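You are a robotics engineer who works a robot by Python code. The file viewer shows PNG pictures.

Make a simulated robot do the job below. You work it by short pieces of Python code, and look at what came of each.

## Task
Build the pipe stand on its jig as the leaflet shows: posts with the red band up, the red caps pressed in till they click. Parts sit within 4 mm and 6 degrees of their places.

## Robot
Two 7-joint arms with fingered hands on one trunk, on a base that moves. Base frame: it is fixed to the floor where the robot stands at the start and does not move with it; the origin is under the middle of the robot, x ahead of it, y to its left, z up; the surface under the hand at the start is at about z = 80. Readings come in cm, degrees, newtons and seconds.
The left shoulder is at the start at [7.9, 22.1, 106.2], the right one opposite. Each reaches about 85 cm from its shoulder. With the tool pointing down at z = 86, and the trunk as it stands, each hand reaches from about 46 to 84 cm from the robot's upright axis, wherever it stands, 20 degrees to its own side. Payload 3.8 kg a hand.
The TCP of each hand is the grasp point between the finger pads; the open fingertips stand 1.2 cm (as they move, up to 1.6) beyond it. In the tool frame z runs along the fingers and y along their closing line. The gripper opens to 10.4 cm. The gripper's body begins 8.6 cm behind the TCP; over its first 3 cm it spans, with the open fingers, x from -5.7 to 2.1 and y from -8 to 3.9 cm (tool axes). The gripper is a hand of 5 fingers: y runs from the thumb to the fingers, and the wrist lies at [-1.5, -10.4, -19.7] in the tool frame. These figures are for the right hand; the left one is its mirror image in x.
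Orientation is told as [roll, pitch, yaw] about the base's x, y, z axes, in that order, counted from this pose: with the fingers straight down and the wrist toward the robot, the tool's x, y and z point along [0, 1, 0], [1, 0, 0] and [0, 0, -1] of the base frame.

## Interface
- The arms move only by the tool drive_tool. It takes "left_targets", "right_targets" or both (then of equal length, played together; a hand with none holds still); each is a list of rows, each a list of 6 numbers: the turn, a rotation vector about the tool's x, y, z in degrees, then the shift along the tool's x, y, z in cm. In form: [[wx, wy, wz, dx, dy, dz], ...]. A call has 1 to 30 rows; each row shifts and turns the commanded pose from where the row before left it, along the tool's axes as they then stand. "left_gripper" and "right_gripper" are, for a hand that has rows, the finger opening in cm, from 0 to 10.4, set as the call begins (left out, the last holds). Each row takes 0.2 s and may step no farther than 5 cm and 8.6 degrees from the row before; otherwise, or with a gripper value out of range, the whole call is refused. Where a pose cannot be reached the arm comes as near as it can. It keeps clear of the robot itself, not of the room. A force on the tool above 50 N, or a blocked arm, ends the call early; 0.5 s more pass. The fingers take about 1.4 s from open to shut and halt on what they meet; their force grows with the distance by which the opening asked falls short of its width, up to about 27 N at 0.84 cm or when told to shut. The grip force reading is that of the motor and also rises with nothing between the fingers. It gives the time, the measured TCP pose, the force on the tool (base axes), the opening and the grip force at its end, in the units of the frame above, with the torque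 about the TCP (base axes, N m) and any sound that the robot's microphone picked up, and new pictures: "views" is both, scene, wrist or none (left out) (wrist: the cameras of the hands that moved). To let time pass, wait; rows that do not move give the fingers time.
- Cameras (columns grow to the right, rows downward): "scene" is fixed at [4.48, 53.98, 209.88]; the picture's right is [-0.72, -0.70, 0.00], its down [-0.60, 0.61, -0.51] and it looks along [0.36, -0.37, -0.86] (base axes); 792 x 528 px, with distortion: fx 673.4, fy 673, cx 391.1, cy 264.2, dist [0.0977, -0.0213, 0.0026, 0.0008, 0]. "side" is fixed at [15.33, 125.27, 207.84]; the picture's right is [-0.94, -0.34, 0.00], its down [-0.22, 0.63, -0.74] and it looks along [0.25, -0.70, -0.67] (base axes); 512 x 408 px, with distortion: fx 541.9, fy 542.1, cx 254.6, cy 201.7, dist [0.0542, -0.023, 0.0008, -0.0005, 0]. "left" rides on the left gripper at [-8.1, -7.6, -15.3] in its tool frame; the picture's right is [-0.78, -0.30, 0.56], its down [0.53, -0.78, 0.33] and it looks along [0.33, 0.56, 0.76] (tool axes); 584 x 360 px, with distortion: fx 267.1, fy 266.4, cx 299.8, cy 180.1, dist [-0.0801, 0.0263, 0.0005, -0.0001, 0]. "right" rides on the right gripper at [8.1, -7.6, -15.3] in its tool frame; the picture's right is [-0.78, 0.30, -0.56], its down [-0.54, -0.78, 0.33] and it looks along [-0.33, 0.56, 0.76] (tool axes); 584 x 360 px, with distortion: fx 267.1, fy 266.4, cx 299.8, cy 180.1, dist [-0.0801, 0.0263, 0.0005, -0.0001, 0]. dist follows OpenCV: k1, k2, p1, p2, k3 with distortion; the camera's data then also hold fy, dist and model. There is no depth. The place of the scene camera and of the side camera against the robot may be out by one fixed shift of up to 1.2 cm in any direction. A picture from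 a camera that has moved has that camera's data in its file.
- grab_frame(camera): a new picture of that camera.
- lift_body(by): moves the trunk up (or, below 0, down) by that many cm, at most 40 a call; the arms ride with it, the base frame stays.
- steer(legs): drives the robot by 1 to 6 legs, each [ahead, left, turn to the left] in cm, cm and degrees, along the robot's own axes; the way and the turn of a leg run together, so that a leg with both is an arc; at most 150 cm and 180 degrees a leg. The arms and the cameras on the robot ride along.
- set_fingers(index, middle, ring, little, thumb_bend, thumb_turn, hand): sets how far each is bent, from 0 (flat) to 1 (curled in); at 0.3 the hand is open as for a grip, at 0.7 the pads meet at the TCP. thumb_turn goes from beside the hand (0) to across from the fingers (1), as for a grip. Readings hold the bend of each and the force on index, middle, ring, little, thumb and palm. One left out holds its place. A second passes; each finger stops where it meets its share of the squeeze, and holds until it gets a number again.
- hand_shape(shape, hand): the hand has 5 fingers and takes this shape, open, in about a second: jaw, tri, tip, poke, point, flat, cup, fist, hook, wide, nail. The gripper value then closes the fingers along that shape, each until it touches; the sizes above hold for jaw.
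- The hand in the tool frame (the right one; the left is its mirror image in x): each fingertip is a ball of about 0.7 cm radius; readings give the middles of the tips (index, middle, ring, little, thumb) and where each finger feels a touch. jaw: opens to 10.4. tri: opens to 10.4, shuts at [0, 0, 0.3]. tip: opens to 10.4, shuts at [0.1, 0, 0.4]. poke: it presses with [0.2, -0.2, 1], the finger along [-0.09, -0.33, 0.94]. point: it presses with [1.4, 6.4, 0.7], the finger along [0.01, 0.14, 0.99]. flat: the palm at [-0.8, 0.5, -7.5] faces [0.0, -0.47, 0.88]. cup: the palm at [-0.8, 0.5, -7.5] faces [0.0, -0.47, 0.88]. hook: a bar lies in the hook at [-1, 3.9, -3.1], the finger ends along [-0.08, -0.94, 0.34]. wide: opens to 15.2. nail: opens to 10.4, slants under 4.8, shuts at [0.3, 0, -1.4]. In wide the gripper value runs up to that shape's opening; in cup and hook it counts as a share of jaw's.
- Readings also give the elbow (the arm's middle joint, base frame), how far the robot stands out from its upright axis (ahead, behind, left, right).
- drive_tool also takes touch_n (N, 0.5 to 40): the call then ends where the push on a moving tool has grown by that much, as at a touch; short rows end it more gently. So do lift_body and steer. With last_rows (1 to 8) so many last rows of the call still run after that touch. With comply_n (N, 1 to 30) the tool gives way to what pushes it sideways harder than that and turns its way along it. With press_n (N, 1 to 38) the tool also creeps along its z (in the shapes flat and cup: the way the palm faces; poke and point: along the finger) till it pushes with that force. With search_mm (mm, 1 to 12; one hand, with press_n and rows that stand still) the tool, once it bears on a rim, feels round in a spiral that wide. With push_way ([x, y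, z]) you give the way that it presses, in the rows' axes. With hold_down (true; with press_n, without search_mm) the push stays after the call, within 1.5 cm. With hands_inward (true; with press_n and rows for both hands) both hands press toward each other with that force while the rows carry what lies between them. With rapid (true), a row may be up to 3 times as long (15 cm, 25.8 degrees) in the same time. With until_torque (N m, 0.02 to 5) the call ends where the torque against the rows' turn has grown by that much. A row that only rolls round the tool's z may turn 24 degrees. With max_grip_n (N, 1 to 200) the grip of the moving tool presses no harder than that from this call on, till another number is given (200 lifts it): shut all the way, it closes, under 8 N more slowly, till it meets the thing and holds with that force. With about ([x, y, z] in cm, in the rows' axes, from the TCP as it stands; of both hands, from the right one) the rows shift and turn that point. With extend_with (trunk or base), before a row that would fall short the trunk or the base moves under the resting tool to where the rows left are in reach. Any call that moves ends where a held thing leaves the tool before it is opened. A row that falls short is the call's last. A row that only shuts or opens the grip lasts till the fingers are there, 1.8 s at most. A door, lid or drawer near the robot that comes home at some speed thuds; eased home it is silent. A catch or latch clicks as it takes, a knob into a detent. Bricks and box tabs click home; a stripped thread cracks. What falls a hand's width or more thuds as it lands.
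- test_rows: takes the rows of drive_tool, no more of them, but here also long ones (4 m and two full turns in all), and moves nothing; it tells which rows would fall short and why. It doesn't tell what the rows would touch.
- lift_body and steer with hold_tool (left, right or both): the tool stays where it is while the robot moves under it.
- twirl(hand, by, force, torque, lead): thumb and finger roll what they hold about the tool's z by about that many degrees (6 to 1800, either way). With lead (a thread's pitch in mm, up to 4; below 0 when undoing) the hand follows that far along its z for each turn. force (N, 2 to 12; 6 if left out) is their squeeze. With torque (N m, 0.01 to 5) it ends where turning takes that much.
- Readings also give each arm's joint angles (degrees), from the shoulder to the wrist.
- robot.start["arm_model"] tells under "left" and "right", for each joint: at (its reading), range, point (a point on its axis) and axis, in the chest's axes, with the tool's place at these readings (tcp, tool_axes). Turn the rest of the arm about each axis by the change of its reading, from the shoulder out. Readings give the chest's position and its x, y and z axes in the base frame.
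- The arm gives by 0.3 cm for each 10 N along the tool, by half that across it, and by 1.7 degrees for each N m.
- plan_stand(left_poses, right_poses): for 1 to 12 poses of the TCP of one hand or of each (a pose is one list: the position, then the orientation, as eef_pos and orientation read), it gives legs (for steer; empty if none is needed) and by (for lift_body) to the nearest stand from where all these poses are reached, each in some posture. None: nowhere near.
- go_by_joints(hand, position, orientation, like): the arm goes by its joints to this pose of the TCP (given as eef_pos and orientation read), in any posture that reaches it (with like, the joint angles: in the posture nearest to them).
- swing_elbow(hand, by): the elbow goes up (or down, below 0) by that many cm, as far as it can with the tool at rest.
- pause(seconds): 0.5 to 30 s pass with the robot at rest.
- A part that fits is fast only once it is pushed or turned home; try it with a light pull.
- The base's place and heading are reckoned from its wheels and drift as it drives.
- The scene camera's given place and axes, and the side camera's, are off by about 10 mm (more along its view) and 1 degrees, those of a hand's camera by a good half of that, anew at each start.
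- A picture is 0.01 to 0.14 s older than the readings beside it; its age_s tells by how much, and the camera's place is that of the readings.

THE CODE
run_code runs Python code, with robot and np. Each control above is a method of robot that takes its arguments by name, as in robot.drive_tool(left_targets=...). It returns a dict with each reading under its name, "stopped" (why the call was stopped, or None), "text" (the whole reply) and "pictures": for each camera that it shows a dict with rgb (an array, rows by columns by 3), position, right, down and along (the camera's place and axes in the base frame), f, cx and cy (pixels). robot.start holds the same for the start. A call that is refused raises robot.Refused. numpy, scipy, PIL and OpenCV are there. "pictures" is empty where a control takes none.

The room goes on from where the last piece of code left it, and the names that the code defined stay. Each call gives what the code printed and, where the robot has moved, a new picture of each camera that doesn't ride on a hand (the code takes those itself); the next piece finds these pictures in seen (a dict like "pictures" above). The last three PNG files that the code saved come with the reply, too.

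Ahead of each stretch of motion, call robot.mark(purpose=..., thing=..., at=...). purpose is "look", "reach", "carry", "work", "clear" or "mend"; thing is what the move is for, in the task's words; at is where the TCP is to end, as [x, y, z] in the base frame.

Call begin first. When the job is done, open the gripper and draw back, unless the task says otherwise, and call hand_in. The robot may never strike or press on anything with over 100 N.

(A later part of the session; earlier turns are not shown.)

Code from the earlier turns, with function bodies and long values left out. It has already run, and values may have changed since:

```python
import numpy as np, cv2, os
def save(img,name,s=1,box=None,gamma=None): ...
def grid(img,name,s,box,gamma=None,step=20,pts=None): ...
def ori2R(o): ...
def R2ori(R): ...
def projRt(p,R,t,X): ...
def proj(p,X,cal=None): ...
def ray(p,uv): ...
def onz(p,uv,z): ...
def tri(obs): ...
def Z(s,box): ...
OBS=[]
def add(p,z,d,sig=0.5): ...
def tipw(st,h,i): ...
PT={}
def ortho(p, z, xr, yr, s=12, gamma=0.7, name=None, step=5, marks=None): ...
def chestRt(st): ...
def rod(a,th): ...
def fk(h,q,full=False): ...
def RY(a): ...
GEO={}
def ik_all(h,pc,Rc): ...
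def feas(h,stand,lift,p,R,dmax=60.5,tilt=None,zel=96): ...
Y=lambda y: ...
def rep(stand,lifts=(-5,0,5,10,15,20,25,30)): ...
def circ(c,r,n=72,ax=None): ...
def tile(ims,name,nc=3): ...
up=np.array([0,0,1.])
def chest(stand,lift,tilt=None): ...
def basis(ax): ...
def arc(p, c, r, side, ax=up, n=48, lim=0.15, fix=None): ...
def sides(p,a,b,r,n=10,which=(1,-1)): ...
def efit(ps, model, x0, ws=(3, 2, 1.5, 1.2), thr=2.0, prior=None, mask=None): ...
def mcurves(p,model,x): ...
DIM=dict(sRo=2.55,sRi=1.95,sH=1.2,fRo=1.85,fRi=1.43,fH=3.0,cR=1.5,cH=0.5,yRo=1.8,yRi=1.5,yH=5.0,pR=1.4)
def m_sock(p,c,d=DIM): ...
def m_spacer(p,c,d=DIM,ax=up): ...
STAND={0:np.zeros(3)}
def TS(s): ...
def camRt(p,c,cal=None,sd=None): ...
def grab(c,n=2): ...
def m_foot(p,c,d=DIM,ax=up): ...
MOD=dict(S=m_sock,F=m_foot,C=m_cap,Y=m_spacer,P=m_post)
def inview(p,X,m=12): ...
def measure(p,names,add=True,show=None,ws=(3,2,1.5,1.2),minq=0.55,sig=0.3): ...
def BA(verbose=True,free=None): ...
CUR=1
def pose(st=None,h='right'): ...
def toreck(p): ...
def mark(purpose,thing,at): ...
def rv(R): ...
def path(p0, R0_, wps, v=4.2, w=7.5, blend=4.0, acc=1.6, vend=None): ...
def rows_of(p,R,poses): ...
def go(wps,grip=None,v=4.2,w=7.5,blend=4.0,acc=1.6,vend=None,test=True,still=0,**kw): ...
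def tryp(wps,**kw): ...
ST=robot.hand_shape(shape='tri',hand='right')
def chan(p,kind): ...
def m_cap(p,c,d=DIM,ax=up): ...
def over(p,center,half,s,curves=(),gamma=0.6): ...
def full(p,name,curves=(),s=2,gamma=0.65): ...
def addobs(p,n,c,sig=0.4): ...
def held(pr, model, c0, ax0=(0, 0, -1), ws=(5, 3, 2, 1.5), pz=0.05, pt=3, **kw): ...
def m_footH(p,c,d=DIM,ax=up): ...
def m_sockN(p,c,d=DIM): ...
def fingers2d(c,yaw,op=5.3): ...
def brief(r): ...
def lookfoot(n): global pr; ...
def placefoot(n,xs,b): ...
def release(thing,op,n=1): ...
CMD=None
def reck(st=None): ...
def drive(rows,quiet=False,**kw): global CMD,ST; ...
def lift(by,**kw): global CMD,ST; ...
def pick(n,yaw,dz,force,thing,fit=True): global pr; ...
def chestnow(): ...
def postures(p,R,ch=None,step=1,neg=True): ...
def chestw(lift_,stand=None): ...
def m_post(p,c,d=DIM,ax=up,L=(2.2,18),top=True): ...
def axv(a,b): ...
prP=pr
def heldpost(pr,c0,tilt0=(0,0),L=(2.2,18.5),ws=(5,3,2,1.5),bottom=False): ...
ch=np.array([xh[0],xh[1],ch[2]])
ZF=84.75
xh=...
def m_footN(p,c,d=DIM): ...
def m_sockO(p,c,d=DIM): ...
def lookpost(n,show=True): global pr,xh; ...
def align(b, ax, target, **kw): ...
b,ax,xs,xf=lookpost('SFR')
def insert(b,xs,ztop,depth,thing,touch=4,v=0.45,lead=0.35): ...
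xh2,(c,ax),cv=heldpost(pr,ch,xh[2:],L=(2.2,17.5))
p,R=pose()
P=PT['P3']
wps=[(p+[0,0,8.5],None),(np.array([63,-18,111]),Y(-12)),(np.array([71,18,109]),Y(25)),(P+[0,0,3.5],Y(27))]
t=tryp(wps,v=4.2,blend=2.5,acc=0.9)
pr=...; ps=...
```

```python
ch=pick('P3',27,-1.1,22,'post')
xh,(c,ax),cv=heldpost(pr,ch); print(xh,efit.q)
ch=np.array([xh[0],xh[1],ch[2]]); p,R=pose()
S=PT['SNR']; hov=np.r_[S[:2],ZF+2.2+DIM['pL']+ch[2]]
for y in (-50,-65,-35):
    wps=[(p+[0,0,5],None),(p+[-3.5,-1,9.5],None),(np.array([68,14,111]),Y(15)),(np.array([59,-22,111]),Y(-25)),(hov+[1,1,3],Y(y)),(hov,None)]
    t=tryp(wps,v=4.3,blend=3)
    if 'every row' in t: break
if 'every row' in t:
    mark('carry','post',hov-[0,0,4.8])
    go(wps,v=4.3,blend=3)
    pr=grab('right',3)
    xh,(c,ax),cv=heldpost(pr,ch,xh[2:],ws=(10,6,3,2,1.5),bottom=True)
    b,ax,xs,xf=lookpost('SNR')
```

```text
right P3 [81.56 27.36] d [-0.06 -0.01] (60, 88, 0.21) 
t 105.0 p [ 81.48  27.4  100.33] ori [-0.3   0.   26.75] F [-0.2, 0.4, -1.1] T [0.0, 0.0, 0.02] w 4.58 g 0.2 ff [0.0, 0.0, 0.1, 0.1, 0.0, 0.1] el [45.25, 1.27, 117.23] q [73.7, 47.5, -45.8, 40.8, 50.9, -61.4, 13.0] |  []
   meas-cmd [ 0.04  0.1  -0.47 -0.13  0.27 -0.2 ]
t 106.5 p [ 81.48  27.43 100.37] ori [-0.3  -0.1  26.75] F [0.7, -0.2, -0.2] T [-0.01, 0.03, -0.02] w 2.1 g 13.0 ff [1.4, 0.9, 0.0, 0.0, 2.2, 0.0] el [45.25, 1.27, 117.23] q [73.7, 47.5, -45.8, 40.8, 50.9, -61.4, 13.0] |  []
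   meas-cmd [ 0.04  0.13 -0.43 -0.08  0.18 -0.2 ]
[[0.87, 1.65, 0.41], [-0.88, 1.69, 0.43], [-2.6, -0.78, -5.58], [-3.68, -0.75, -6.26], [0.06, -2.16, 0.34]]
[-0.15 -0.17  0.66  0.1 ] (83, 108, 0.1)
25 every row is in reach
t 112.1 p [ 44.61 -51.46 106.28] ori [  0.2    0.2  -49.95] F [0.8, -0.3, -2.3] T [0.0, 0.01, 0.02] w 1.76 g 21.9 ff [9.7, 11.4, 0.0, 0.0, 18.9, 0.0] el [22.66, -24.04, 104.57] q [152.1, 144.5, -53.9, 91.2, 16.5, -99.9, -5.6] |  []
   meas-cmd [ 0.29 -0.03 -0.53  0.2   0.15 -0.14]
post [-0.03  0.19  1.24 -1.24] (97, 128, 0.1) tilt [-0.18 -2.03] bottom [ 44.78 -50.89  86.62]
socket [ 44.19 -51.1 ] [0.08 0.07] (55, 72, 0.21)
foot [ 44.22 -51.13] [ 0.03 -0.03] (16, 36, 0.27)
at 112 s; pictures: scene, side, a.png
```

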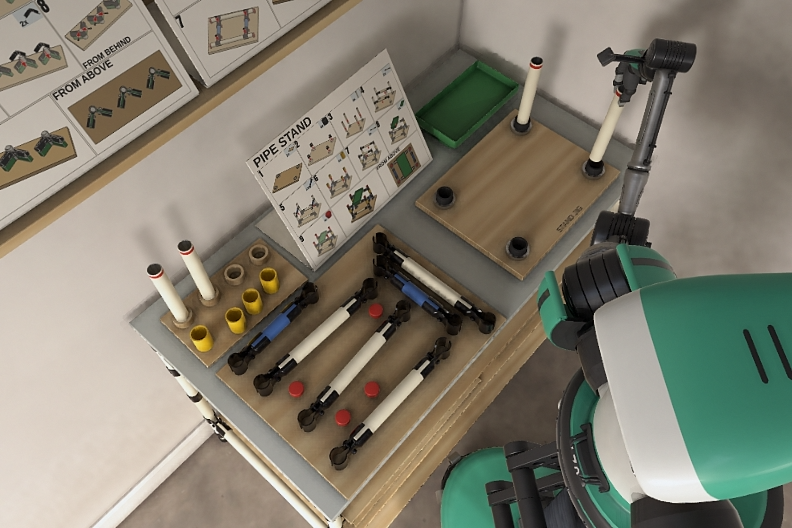

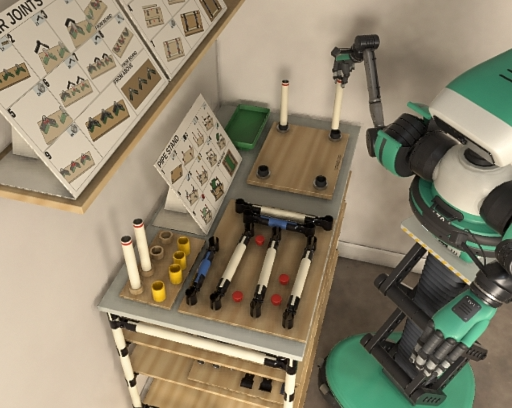

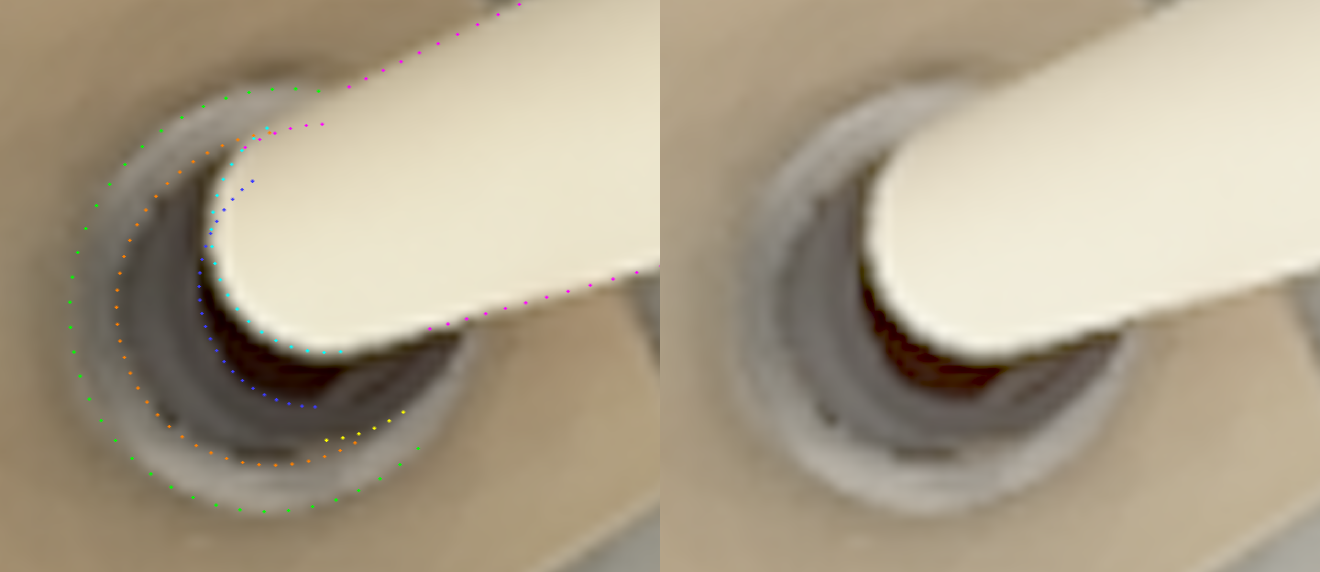

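```python
p2,R2=align(b,ax,np.r_[xs,ZF+0.7])
go([(p2,R2)],v=0.7,acc=0.5,w=1)
b,ax,xs,xf=lookpost('SNR'); print('shift',xs-b[:2])
assert np.linalg.norm(xs-b[:2])<0.45 and np.linalg.norm(np.degrees(ax[:2]))<1
zrim=insert(b,xs,ZF,3.2,'post',touch=6)
pr=grab('right',2); ps=grab('scene',3)
tile([over(pr,np.r_[xs,ZF],(40,32),7),over(ps,np.r_[xs,ZF],(20,16),14)],'b.png')
```

```text
t 113.2 p [ 43.93 -50.96 105.11] ori [ -1.4   -1.1  -49.85] F [-0.5, 0.5, -3.0] T [0.0, 0.0, 0.02] w 1.83 g 21.8 ff [8.5, 9.8, 0.0, 0.0, 19.3, 0.0] el [22.72, -22.59, 102.42] q [156.5, 146.5, -55.3, 95.3, 13.4, -99.0, -7.9] |  []
   meas-cmd [ 0.14 -0.01 -0.53  0.2   0.36 -0.06]
post [-0.06  0.01  0.48 -0.95] (100, 128, 0.1) tilt [0.61 0.71] bottom [ 43.68 -51.23  85.44]
socket [ 44.07 -51.06] [-0.04  0.11] (61, 72, 0.2)
foot [ 44.05 -51.06] [-0.02 -0.01] (23, 36, 0.2)
shift [0.39 0.17]
t 115.8 p [ 44.3  -50.67 101.94] ori [ -1.5   -1.1  -49.95] F [-0.7, -0.5, -0.5] T [-0.05, 0.01, -0.04] w 1.75 g 22.0 ff [9.7, 14.0, 0.0, 0.1, 20.6, 0.1] el [25.14, -20.21, 101.04] q [165.3, 146.5, -56.1, 95.4, 6.9, -95.8, -13.2] | stopped in row 10 (right hand): the force on the tool changed by as much as was asked; the []
depth 2.4753624837950525 xy err [-0.02  0.13]
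at 116 s; pictures: scene, side, a.png, b.png
```

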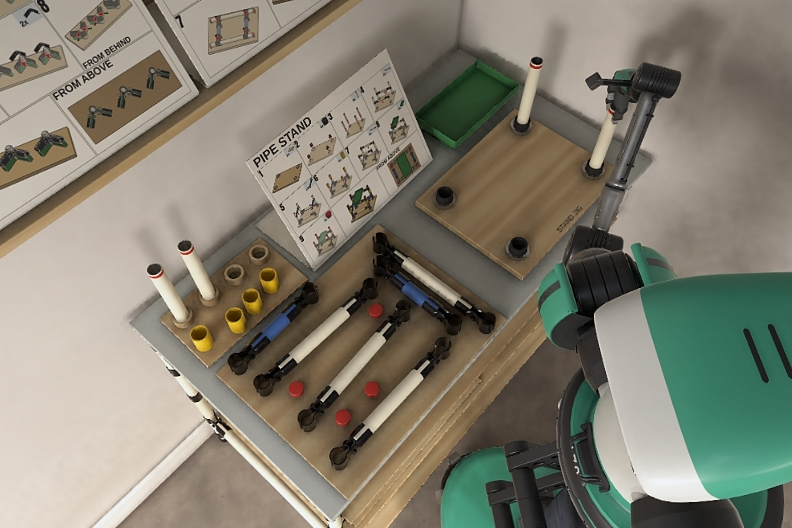

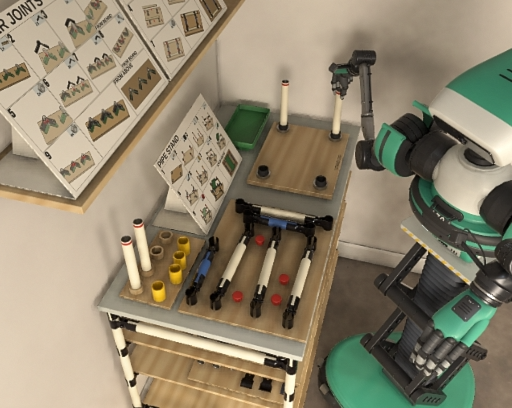

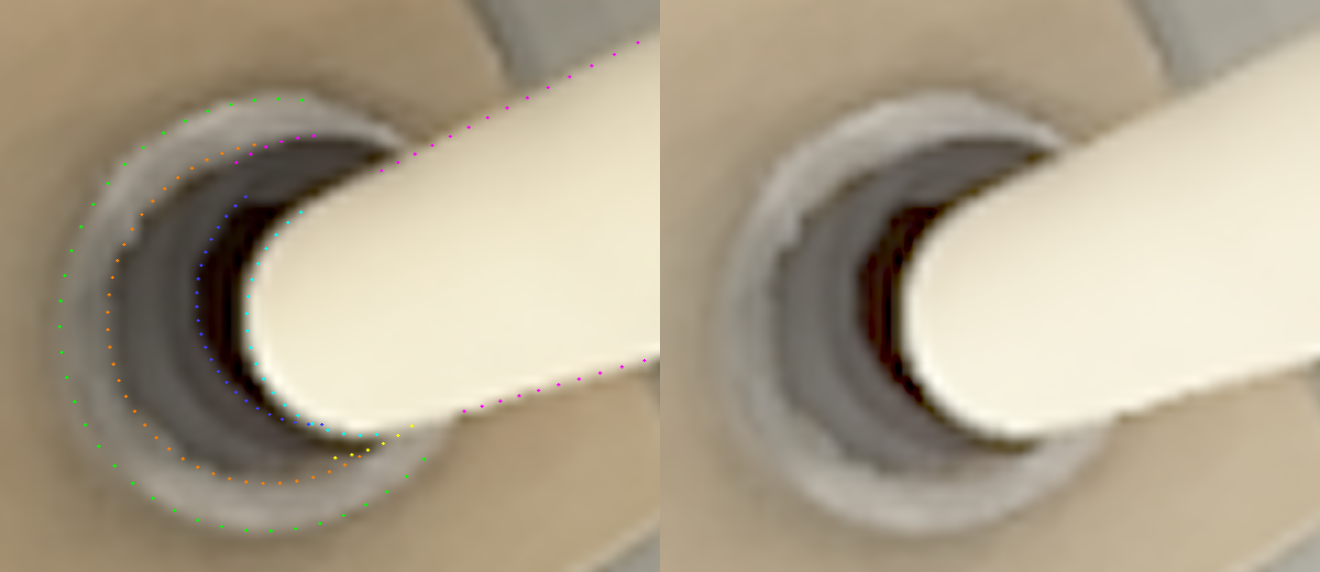

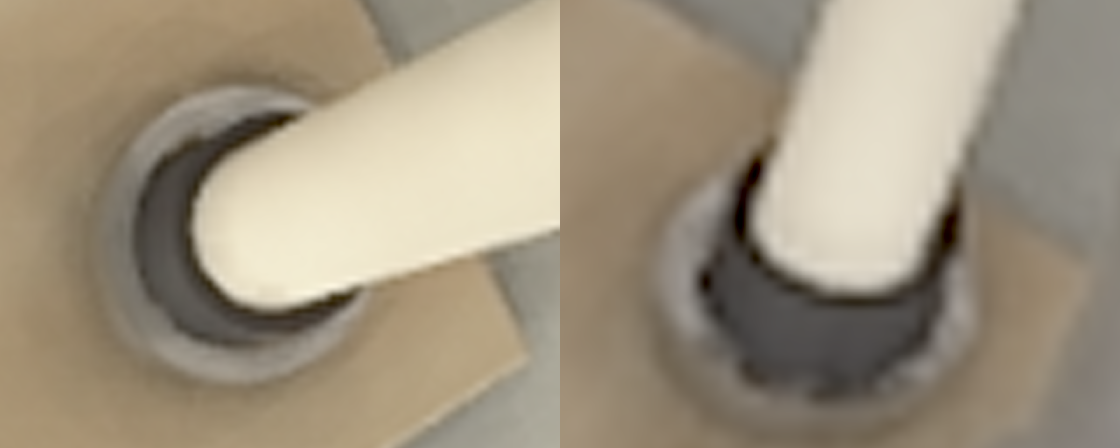

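```python
pd=grab('side',3); ps=grab('scene',3)
pF4=[o[0] for o in OBS if o[1]=='F4' and o[0]['cam']=='right' and o[0].get('stand')==1][-1]
ims=[ortho(q,12,(-10,45),(-25,50),8) for q in (ps,pd,pF4)]
tile(ims,'a.png',3)
p,R=pose()
tryp([(p+[0,0,8.5],None)],v=2,acc=0.9)
tryp([(p+[0,0,8.5],None),(np.array([57,-25,112]),Y(-25)),(np.array([66,5,110]),Y(15))],v=4.2,blend=2.5,acc=0.9)
```

```text
6 every row is in reach
21 every row is in reach
at 116 s; pictures: scene, side, a.png
```

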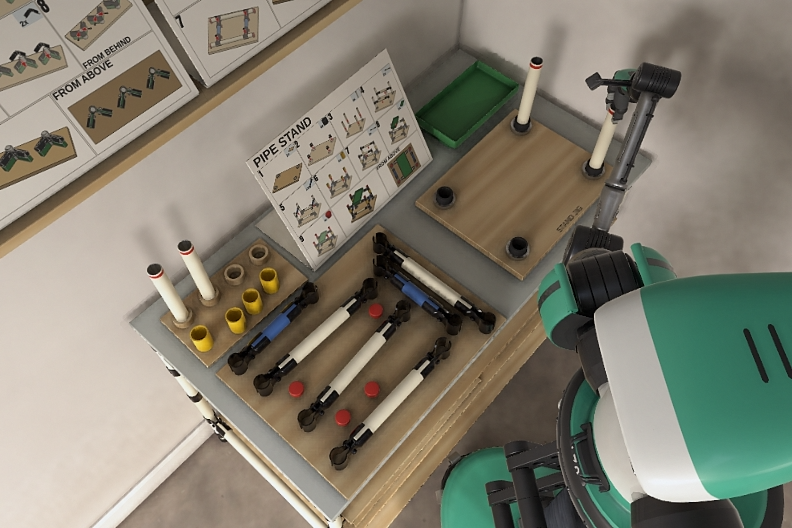

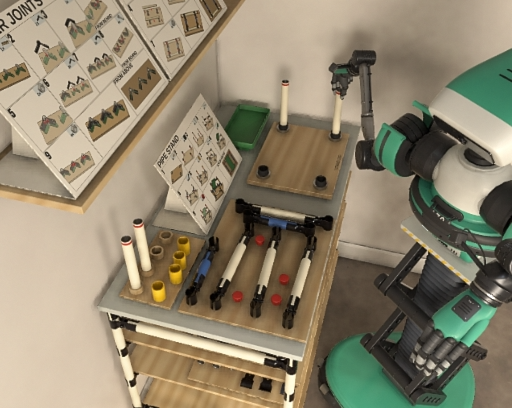

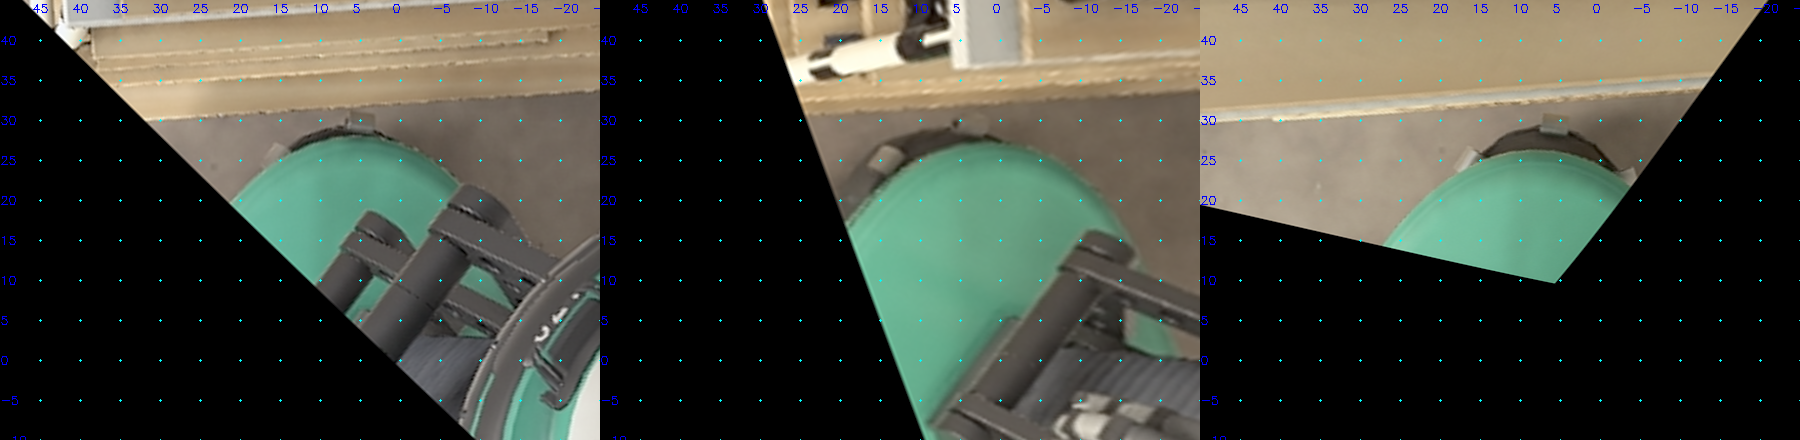

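```python
p,R=pose()
release('post',4.6,2)
mark('clear','post',[66,10,112])
go([(p+[0,0,9],None),(np.array([56,-27,113]),Y(-20)),(np.array([65,10,112]),Y(30))],v=4.2,blend=2.5,acc=0.9,vend=1.5)
ps=grab('scene',3); pd=grab('side',3)
def fitpost(n,pics,L=(2.2,17),x0=None,ws=(3,2,1.5,1.2),ztop=103.2,base=None):
    # post standing in its foot: bottom near the socket's middle, top free
    S=PT[n]; B=np.r_[S[:2] if base is None else base,82.3]
    def mod(p,x):
        c=np.array([x[0],x[1],ztop]); a=c-(B+[x[2],x[3],0]); return m_post(p,c,DIM,a/np.linalg.norm(a),L=L)
    x=efit(pics,mod,x0 if x0 is not None else [S[0],S[1],0,0],ws=ws,prior=[3,3,0.1,0.1]); print('post',n,'top',x[:2],'off',x[:2]-S[:2],'base',x[2:],efit.q); return x,mod
ims=[]
for n in ('SFR','SNR'):
    x,mod=fitpost(n,[ps]); ims.append(over(ps,PT[n]+10*up,(30,45),6,mcurves(ps,mod,x)))
tile(ims,'a.png')
```

```text
t 122.4 p [ 64.98  10.08 111.87] ori [-0.6  -0.1  29.95] F [-0.3, -0.4, -0.2] T [-0.01, 0.0, 0.02] w 4.67 g 0.0 ff [0.0, 0.1, 0.0, 0.1, 0.1, 0.1] el [37.09, -22.41, 119.75] q [131.8, 103.6, -106.6, 109.6, 70.8, -79.4, 27.5] |  []
   meas-cmd [-0.06  0.09 -0.01 -0.34 -0.39 -0.04]
post SFR top [ 65.19 -50.05] off [ 0.14 -0.28] base [-0. -0.] (75, 88, 0.2)
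post SNR top [ 44.17 -51.39] off [ 0.05 -0.22] base [-0.01 -0.  ] (68, 88, 0.18)
at 122 s; pictures: scene, side, a.png
```

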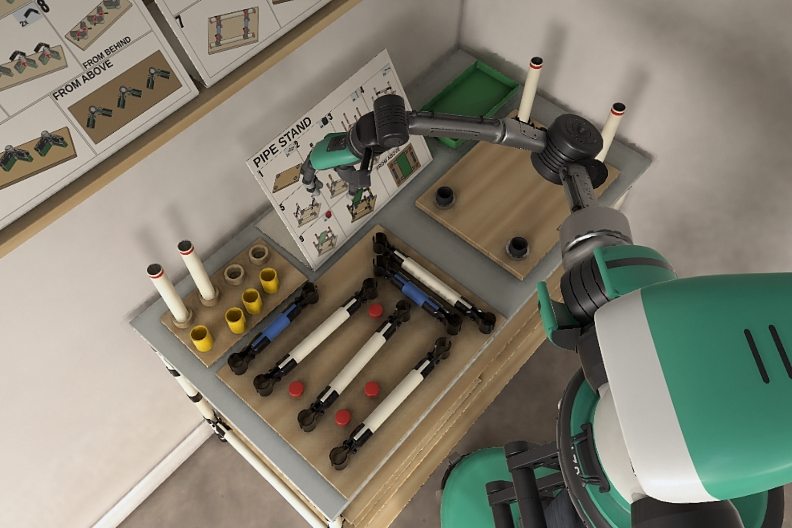

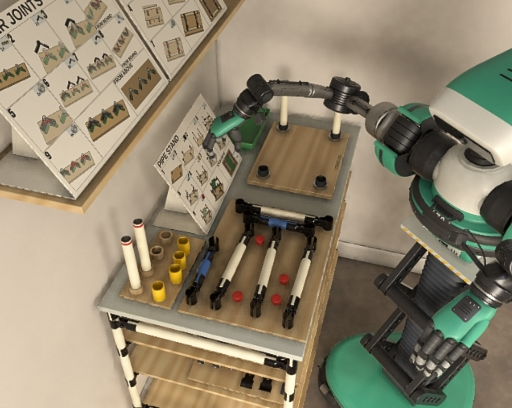

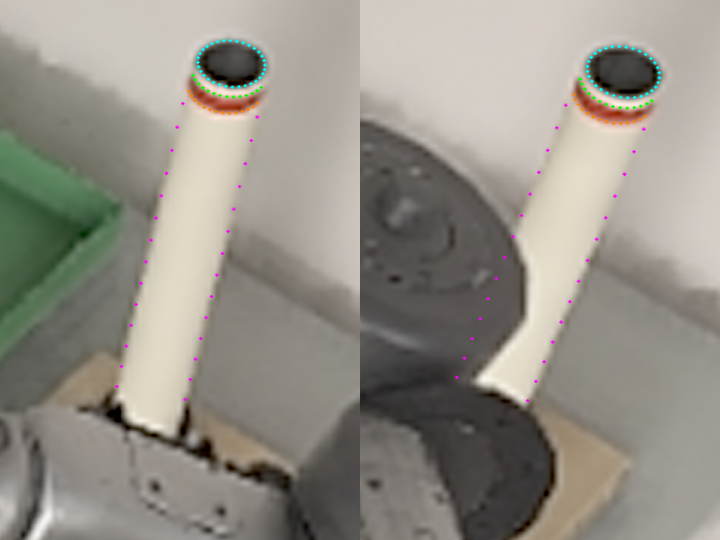

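```python
def basepose():
    s=ST['robot x, y, heading']; Rz,t=TS(STAND[CUR]); q=Rz@np.array([s[0],s[1],0])+t; return np.array([q[0],q[1],s[2]+STAND[CUR][2]])
def steer(legs):
    global ST,CMD,CUR
    ST=robot.steer(legs=legs); CMD=None; old=CUR; CUR=max(STAND)+1; STAND[CUR]=STAND[old].copy(); brief(ST); print('base',basepose())
print(basepose())
mark('reach','post',[81.3,34.3,100.5])
steer([[-0.6,0.6,-16.5],[16.5,23.2,0]])
lift(-5)
pr=grab('right'); full(pr,'a.png',[circ(PT[n],1.4) for n in ('P1','P2','C4','C3','C1')]+[circ(PT[n],1.8) for n in ('Y1','Y2','Y3','Y4')],s=1.6)
```

```text
[-1.76  9.59 52.85]
t 129.3 p [ 61.32   7.13 112.04] ori [-0.4  -0.2  13.55] F [0.7, -0.3, 0.1] T [-0.06, 0.0, 0.01] w 4.67 g 0.1 ff [0.0, 0.0, 0.1, 0.0, 0.0, 0.1] el [26.25, -16.43, 119.46] q [131.8, 103.6, -106.6, 109.6, 70.8, -79.4, 27.5] | stopped in leg 2: the robot was blocked (the scanner: something stands in the base's way); ['stops so far: 1']
base [-3.31 26.13 35.75]
t 130.5 p [ 61.29   7.07 107.02] ori [-0.5  -0.4  13.65] F [-0.1, -0.2, 0.0] T [-0.01, -0.01, 0.03] w 4.67 g 0.0 ff [0.1, 0.0, 0.1, 0.0, 0.1, 0.1] el [24.14, -16.66, 121.04] q [76.0, 108.7, -58.5, 111.6, 81.9, -66.1, 30.5] |  ['stops so far: 1']
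chest [-2.57, 26.16, 117.85] [-25.0, 20.7]
at 131 s; pictures: scene, side, a.png
```

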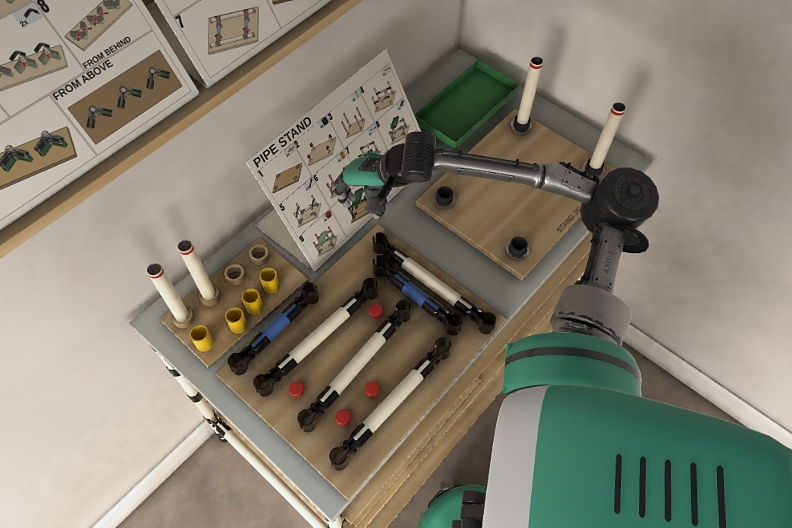

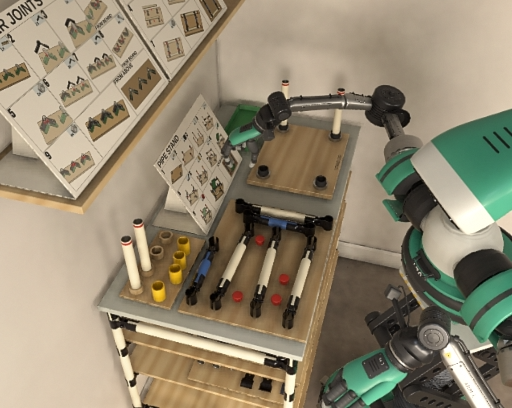

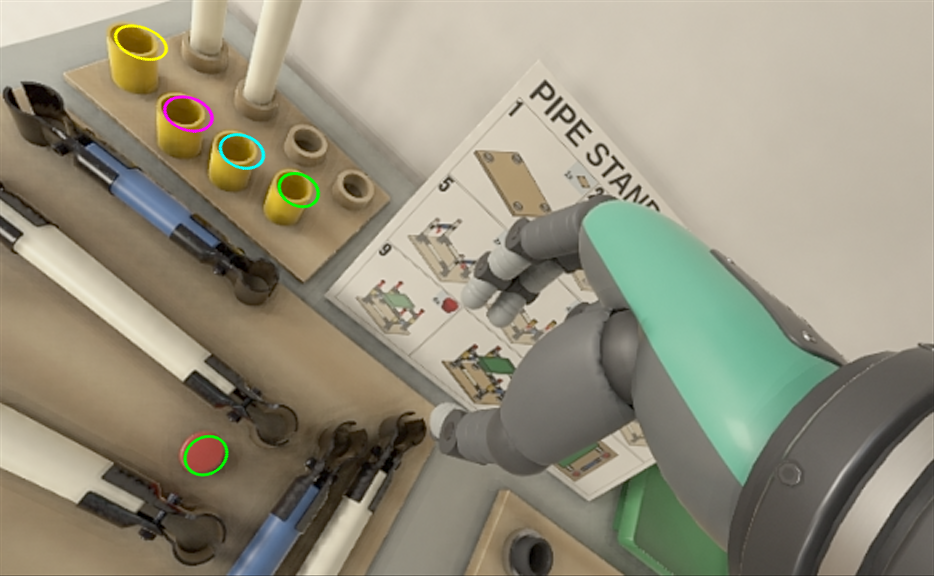

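```python
def m_spacer(p,c,d=DIM,ax=up):
    c=np.array(c); b=c-d['yH']*np.array(ax)
    return [(arc(p,c,d['yRo'],'far',ax),'yel',-1),(arc(p,c,d['yRi'],'near',ax),'L',1),(arc(p,b,d['yRo'],'near',ax),'yel',-1),(sides(p,c,b,d['yRo'],8),'yel',-1)]
MOD['Y']=m_spacer
ims=[]
for n in ('Y1','Y2','Y3','Y4'):
    mod=lambda p,x:m_spacer(p,[x[0],x[1],PT[n][2]],dict(yRo=x[2],yRi=x[3],yH=x[4]))
    x=efit(prP,mod,[*PT[n][:2],1.8,1.5,5.0],ws=(4,3,2,1.5)); print(n,PT[n],x,efit.q); ims.append(over(prP,PT[n]-2*up,32,6,mcurves(prP,mod,x)))
tile(ims,'a.png',4)
```

```text
Y1 [73.48 41.67 85.88] [73.33 41.49  1.78  1.51  4.74] (87, 88, 0.1)
Y2 [71.73 34.15 85.88] [71.67 34.1   1.78  1.5   4.83] (79, 88, 0.11)
Y3 [72.87 29.02 85.88] [72.8  29.01  1.79  1.48  4.35] (77, 88, 0.1)
Y4 [74.26 23.28 85.88] [74.2  23.26  1.81  1.47  1.98] (80, 88, 0.1)
at 131 s; pictures: a.png
```

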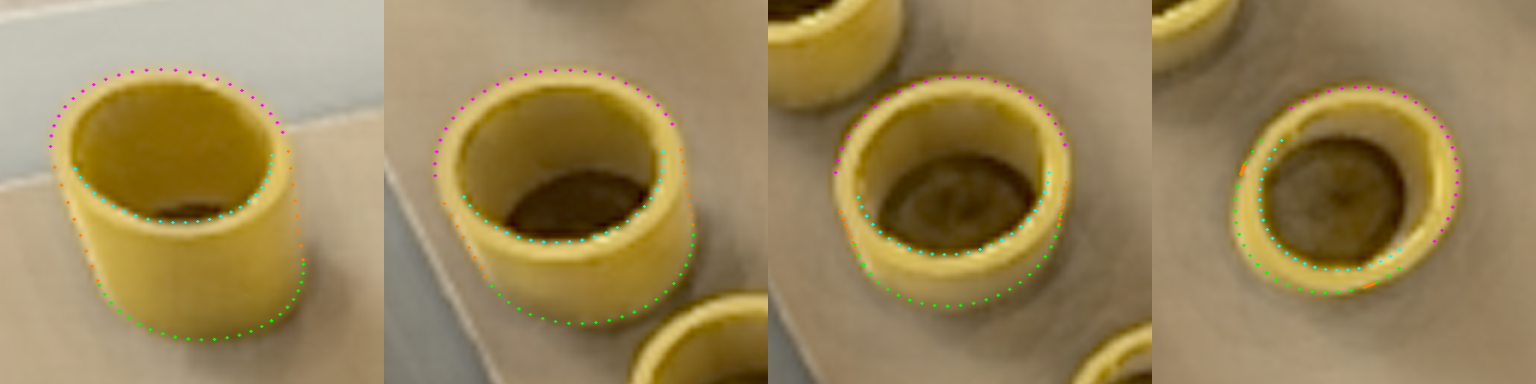

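```python
DIM.update(yRo=1.79,yRi=1.5,yH=4.9)
OBS[:]=[o for o in OBS if not(o[1][0]=='Y' and o[0]['cam']=='left')]
measure(prP,['Y1','Y2','Y3','Y4'],minq=0.4,sig=0.4)
measure(pr,['Y1','Y2','Y3','Y4','C4'],ws=(7,5,3,2,1.5),minq=0.4,sig=0.5)
BA(['Y1','Y2','Y3','Y4','C4'])
B=basepose(); print(B,'gap',32.3-0.0628*B[1]-B[0])
for dth in (10,14,18):
    ch_=chest((B[0],B[1],B[2]+dth),10); print(dth,'shoulder',ch_[1]+ch_[0]@GEO['right']['S'])
    for n,z,y in (('P1',100.5,22),('P1',106,22),('SFL',104,-30),('SNL',104,-40)):
        r=ik_all('right',ch_[0].T@(np.r_[PT[n][:2],z]-ch_[1]),ch_[0].T@Y(y)); print('  ',n,z,None if r is None else round(r[3],1),end='')
    print()
```

```text
right Y1 [73.34 41.5 ] d [-0.15 -0.17] (76, 88, 0.2) 
  right Y2 [71.67 34.1 ] d [-0.06 -0.05] (78, 88, 0.1) 
  right Y3 [72.81 29.03] d [-0.06  0.01] (75, 88, 0.2) 
  right Y4 [74.23 23.27] d [-0.02 -0.01] (74, 88, 0.19) 
  right Y1 [73.1  42.21] d [-0.38  0.54] (82, 88, 0.2) 
  right Y2 [71.51 34.8 ] d [-0.22  0.64] (78, 88, 0.19) 
  right Y3 [72.68 29.7 ] d [-0.18  0.68] (70, 88, 0.2) 
  right Y4 [74.16 23.95] d [-0.1   0.67] (80, 88, 0.21) 
  right C4 [53.3  12.15] d [-0.    0.38] (48, 48, 0.19) 
scene [ 0.03 -0.68 -0.91 -0.55  0.22 -0.44] [0.14 0.13 0.11 0.33 0.36 0.18]
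side [-0.31  0.15 -0.31  0.34  0.52  0.87] [0.14 0.18 0.15 0.53 0.42 0.32]
left [-0.04  0.43 -0.19 -0.71 -0.38 -0.28] [0.17 0.15 0.11 0.14 0.14 0.14]
right [ 0.11  0.18 -0.05  0.17  0.45 -0.46] [0.08 0.09 0.08 0.09 0.06 0.12]
stand 1 [ 0.46 -0.11  2.11] [0.05 0.12 0.11]
stand 2 [0.27 0.02 1.49] [0.09 0.2  0.17]
C4 [53.3  11.75 82.78] [0.07 0.07 0.15] le1.0 ri0.7 si0.2 sc0.0 le0.5 ri0.4
Y1 [73.43 41.53 85.87] [0.13 0.1  0.17] sc0.6 si0.4 ri0.4 ri0.1
Y2 [71.74 34.11 85.88] [0.11 0.08 0.17] sc0.2 si0.1 ri0.2 ri0.3
Y3 [72.86 29.01 85.88] [0.1  0.08 0.17] sc0.3 si0.1 ri0.0 ri0.1
Y4 [74.28 23.25 85.88] [0.09 0.08 0.17] sc0.3 si0.3 ri0.1 ri0.1
[-3.18 26.33 35.09] gap 33.824054522453004
10 shoulder [ 15.77  14.02 117.21]
   P1 100.5 60.3   P1 106 60.8   SFL 104 48.4   SNL 104 35.0
14 shoulder [ 16.59  15.38 117.21]
   P1 100.5 59.0   P1 106 59.5   SFL 104 48.7   SNL 104 35.8
18 shoulder [ 17.3   16.78 117.21]
   P1 100.5 57.9   P1 106 58.4   SFL 104 49.0   SNL 104 36.7
at 131 s; pictures: none, as the robot has not moved
```

```python
mark('reach','post',PT['P2']-[0,0,1])
steer([[0,0,15]])
pr=grab('right')
measure(pr,['Y1','Y2','Y3','Y4','P1','P2','C1'],ws=(9,6,3,2,1.5),minq=0.5,sig=0.5)
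BA(['P1','P2'])
P=PT['P2']
go([(P+[-3,-1.5,5],Y(24)),(P+[0,0,3.4],None)],v=3.5)
pr=grab('right'); s=measure(pr,['P2','P1','Y1','Y2'],minq=0.4,sig=0.6)
full(pr,'a.png',[circ(PT[n],1.4) for n in ('P1','P2')],s=1.3)
```

```text
t 131.9 p [ 64.    23.49 106.98] ori [-0.5  -0.3  27.59] F [0.0, 0.0, -0.5] T [-0.01, -0.02, 0.02] w 4.67 g 0.1 ff [0.0, 0.0, 0.0, 0.0, 0.0, 0.1] el [34.26, -8.42, 121.17] q [76.1, 108.7, -58.6, 111.7, 81.9, -66.1, 30.5] |  ['stops so far: 1']
base [-2.87 25.95 50.09]
  right Y1 [73.51 41.22] d [ 0.08 -0.31] (75, 88, 0.1) 
  right Y2 [71.76 33.82] d [ 0.03 -0.29] (76, 88, 0.21) 
  right Y3 [72.85 28.69] d [-0.02 -0.32] (69, 88, 0.21) 
  right Y4 [74.21 22.92] d [-0.06 -0.33] (74, 88, 0.2) 
  right P1 [81.24 40.95] d [ 0.33 -0.36] (82, 88, 0.09) 
  right P2 [81.51 33.9 ] d [ 0.25 -0.41] (82, 88, 0.1) 
  right C1 [51.97 34.68] d [ 0.09 -0.26] (47, 48, 0.11) 
scene [-0.   -0.68 -0.9  -0.56  0.15 -0.46] [0.14 0.13 0.11 0.33 0.35 0.18]
side [-0.33  0.15 -0.29  0.34  0.46  0.81] [0.14 0.17 0.15 0.53 0.42 0.32]
left [-0.03  0.4  -0.17 -0.7  -0.37 -0.3 ] [0.17 0.15 0.11 0.14 0.14 0.14]
right [ 0.09  0.17 -0.05  0.17  0.44 -0.46] [0.08 0.09 0.08 0.09 0.06 0.12]
stand 1 [ 0.46 -0.08  2.08] [0.05 0.12 0.11]
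stand 2 [ 0.27 -0.01  1.51] [0.09 0.2  0.17]
stand 3 [ 0.41 -0.08  1.85] [0.13 0.22 0.18]
P1 [ 80.93  41.3  101.69] [0.12 0.09 0.16] sc0.2 le0.7 si0.1 ri0.2 ri0.5 ri0.7
P2 [ 81.27  34.3  101.69] [0.11 0.08 0.16] sc0.0 le0.6 si0.1 ri0.1 ri0.6 ri0.6
t 134.7 p [ 81.28  34.26 104.97] ori [-0.2  -0.2  24.15] F [-0.5, 0.0, -0.2] T [-0.01, -0.01, 0.03] w 4.67 g 0.0 ff [0.0, 0.1, 0.1, 0.1, 0.0, 0.0] el [45.93, 10.28, 115.86] q [83.1, 62.1, -50.8, 54.9, 59.5, -72.0, 13.6] |  ['stops so far: 1']
   meas-cmd [ 0.01 -0.03 -0.12 -0.11 -0.26  0.15]
  right P2 [81.26 33.99] d [-0.01 -0.31] (62, 88, 0.2) 
  right P1 [80.97 40.97] d [ 0.04 -0.33] (69, 88, 0.2) 
  right Y1 [73.43 41.29] d [-0.01 -0.26] (70, 88, 0.11) 
  right Y2 [71.7  33.86] d [-0.04 -0.28] (85, 88, 0.1)
at 135 s; pictures: scene, side, a.png
```

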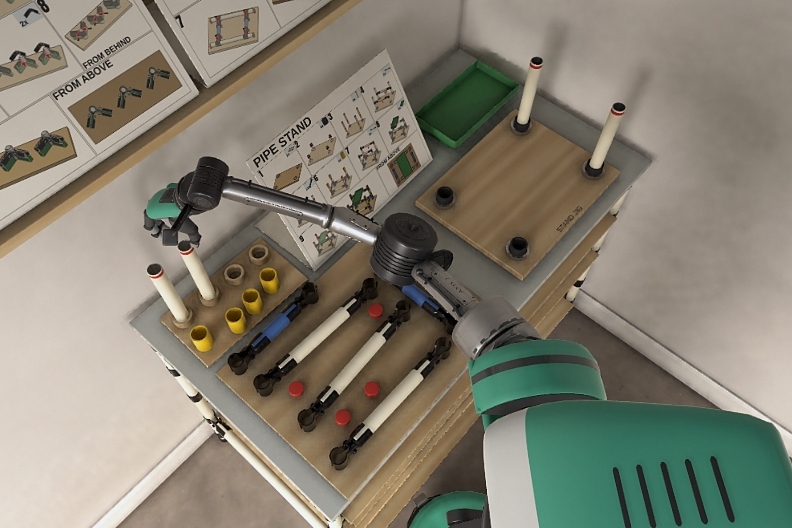

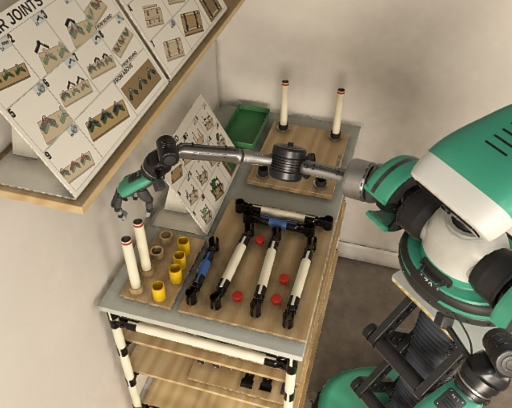

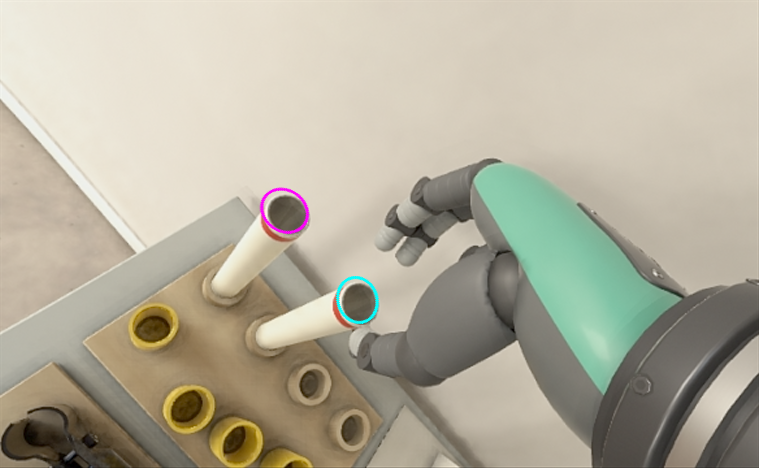

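```python
BA(False)
def pick(n,yaw,dz,force,thing,fit=True,extra=1):
    global pr
    F=measure(pr,[n],add=False,minq=0.35,ws=(5,3,2,1.5))[n] if fit else PT[n]
    tgt=F+[0,0,dz]; mark('reach',thing,tgt)
    go([(tgt,Y(yaw))],v=1.5,acc=0.9,vend=0.5)
    f=np.linalg.norm(ST['right_wrist_force']); assert f<4,f
    drive([[0]*6],right_gripper=0,max_grip_n=force); print(ST['right_fingertips'])
    pr=grab('right'); p,R=pose()
    return R.T@(F-p)
def carrypost(n,via,yaws):
    global pr,xh,ch
    xh,(c,ax),cv=heldpost(pr,ch); print(xh,efit.q)
    ch=np.array([xh[0],xh[1],ch[2]]); p,R=pose()
    S=PT[n]; hov=np.r_[S[:2],ZF+2.2+DIM['pL']+ch[2]]
    for y in yaws:
        wps=[(p+[0,0,5],None),(p+[-3.5,-1,9.3],None)]+via+[(hov+[0.5,1,3],Y(y)),(hov,None)]
        t=tryp(wps,v=4.3,blend=3)
        if 'every row' in t: break
    assert 'every row' in t
    mark('carry','post',hov-[0,0,4.8])
    go(wps,v=4.3,blend=3)
    pr=grab('right',3)
    xh,(c,ax),cv=heldpost(pr,ch,xh[2:],ws=(10,6,3,2,1.5),bottom=True)
def lookpost(n,show=True,ws=(3,2,1.5)):
    global pr,xh
    pr=grab('right',3); p,R=pose(); S=PT[n]
    xh,(c,ax),cv=heldpost(pr,ch,xh[2:],ws=(6,3,2,1.5),bottom=True); b=c-DIM['pL']*ax; print('post',xh,efit.q,'tilt',np.degrees(ax[:2]),'bottom',b)
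    ms=lambda q,x:m_sockO(q,[x[0],x[1],S[2]]); xs=efit(pr,ms,S[:2],ws=ws); print('socket',xs,xs-S[:2],efit.q)
    if show: tile([over(pr,np.r_[S[:2],ZF],(34,30),8,[cv[0],cv[-1]]+mcurves(pr,ms,xs))],'a.png')
    return b,ax,xs
ch=pick('P2',24,-1.1,22,'post')
carrypost('SFL',[(np.array([68,22,110.5]),Y(10))],(-30,-15,-45))
b,ax,xs=lookpost('SFL',ws=(5,3,2,1.5))
```

```text
right P2 [81.35 34.09] d [ 0.02 -0.09] (61, 88, 0.2) 
t 136.1 p [ 81.29  34.04 100.84] ori [ 0.    0.   23.72] F [0.0, -0.7, -0.1] T [0.02, -0.02, 0.02] w 4.67 g 0.1 ff [0.1, 0.0, 0.1, 0.0, 0.1, 0.0] el [45.26, 8.6, 114.5] q [78.2, 64.4, -53.5, 57.3, 62.2, -66.6, 16.5] |  ['stops so far: 1']
   meas-cmd [-0.03 -0.09  0.07 -0.11 -0.26 -0.13]
t 137.6 p [ 81.29  34.05 100.87] ori [ 0.    0.   23.72] F [0.2, -0.1, 0.1] T [0.03, -0.03, 0.0] w 2.26 g 7.4 ff [0.8, 0.1, 0.0, 0.0, 0.9, 0.0] el [45.26, 8.6, 114.5] q [78.2, 64.4, -53.4, 57.3, 62.2, -66.6, 16.5] |  ['stops so far: 1']
   meas-cmd [-0.03 -0.08  0.1  -0.11 -0.26 -0.13]
[[0.93, 1.58, 0.35], [-0.99, 1.59, 0.34], [-2.53, -0.72, -5.63], [-3.72, -0.77, -6.1], [0.01, -2.23, 0.27]]
[-0.12 -0.01  0.23  0.79] (82, 108, 0.11)
18 every row is in reach
t 141.8 p [ 62.98 -19.87 106.99] ori [ -0.1    0.5  -29.58] F [0.2, -0.5, -1.2] T [0.0, -0.01, 0.01] w 1.79 g 22.0 ff [10.1, 9.8, 0.1, 0.0, 19.0, 0.0] el [19.84, -14.4, 121.2] q [87.8, 138.7, -75.2, 88.0, 76.7, -68.0, 33.3] |  ['stops so far: 1']
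   meas-cmd [-0.22 -0.02  0.13  0.07  0.22  0.3 ]
post [0.01 0.25 1.99 0.22] (98, 128, 0.1) tilt [-0.69 -1.79] bottom [ 63.46 -19.34  86.98]
socket [ 63.43 -20.02] [ 0.4  -0.15] (40, 72, 0.24)
at 142 s; pictures: scene, side, a.png
```

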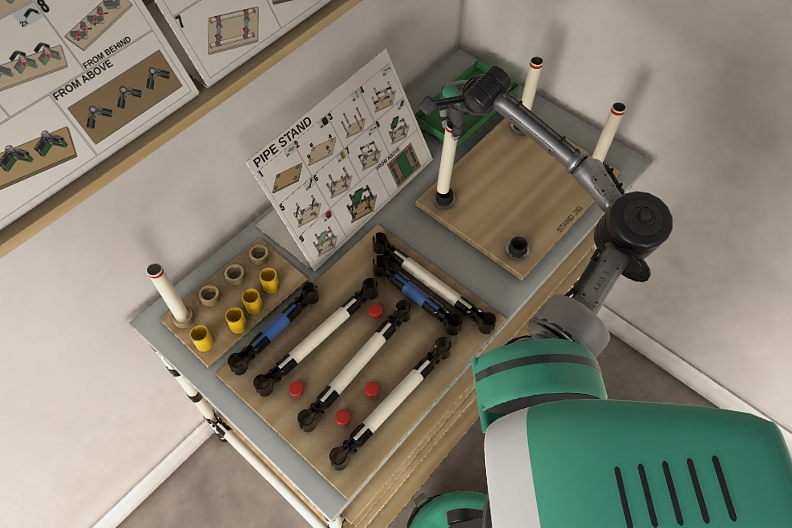

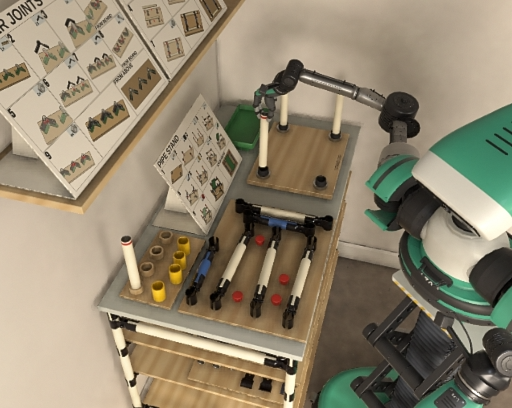

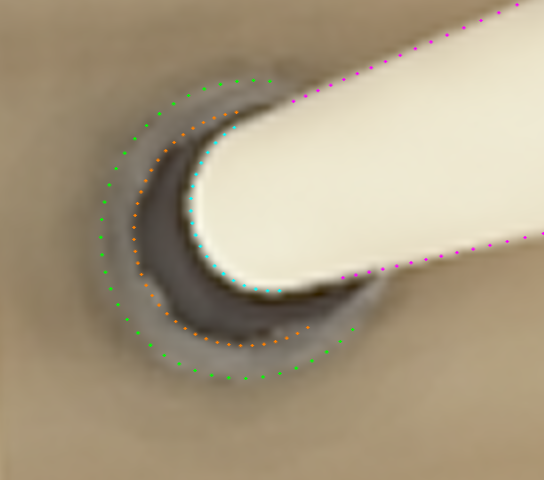

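```python
addobs(pr,'SFL',xs,0.7)
def setpost(n,b,ax,xs):
    p2,R2=align(b,ax,np.r_[xs,ZF+0.7])
    go([(p2,R2)],v=0.7,acc=0.5,w=1)
    b,ax,xs=lookpost(n,ws=(5,3,2,1.5)); print('shift',xs-b[:2]); assert efit.q[0]>30
    assert np.linalg.norm(xs-b[:2])<0.5 and np.linalg.norm(np.degrees(ax[:2]))<1.3
    zrim=insert(b,xs,ZF,3.2,'post',touch=6)
    p2=grab('right',2); ps=grab('scene',3)
    tile([over(p2,np.r_[xs,ZF],(40,32),6),over(ps,np.r_[xs,ZF],(20,16),12)],'b.png')
setpost('SFL',b,ax,xs)
```

```text
t 143.0 p [ 63.29 -19.91 105.49] ori [ -2.1    0.3  -29.88] F [-0.8, -0.6, -1.5] T [0.01, -0.02, 0.02] w 1.79 g 21.8 ff [10.1, 9.7, 0.0, 0.1, 18.9, 0.1] el [20.07, -14.38, 121.18] q [87.3, 138.0, -77.5, 88.6, 74.6, -66.7, 34.9] |  ['stops so far: 1']
   meas-cmd [-0.13 -0.    0.14  0.02  0.34  0.01]
post [-0.09  0.26  2.65  0.08] (98, 128, 0.1) tilt [-0.08 -0.59] bottom [ 63.51 -19.88  85.47]
socket [ 63.36 -20.1 ] [ 0.33 -0.22] (49, 72, 0.19)
shift [-0.16 -0.22]
t 145.6 p [ 63.21 -20.12 102.53] ori [ -2.1    0.   -29.88] F [-0.9, 0.4, 1.2] T [0.01, 0.02, 0.03] w 1.86 g 22.1 ff [10.5, 11.3, 0.0, 0.0, 20.6, 0.1] el [19.44, -14.3, 120.4] q [88.9, 138.8, -82.6, 90.0, 72.8, -62.7, 36.9] | stopped in row 10 (right hand): the force on the tool changed by as much as was asked; the ['stops so far: 1']
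depth 2.2419602085699353 xy err [0.09 0.01]
at 146 s; pictures: scene, side, a.png, b.png
```

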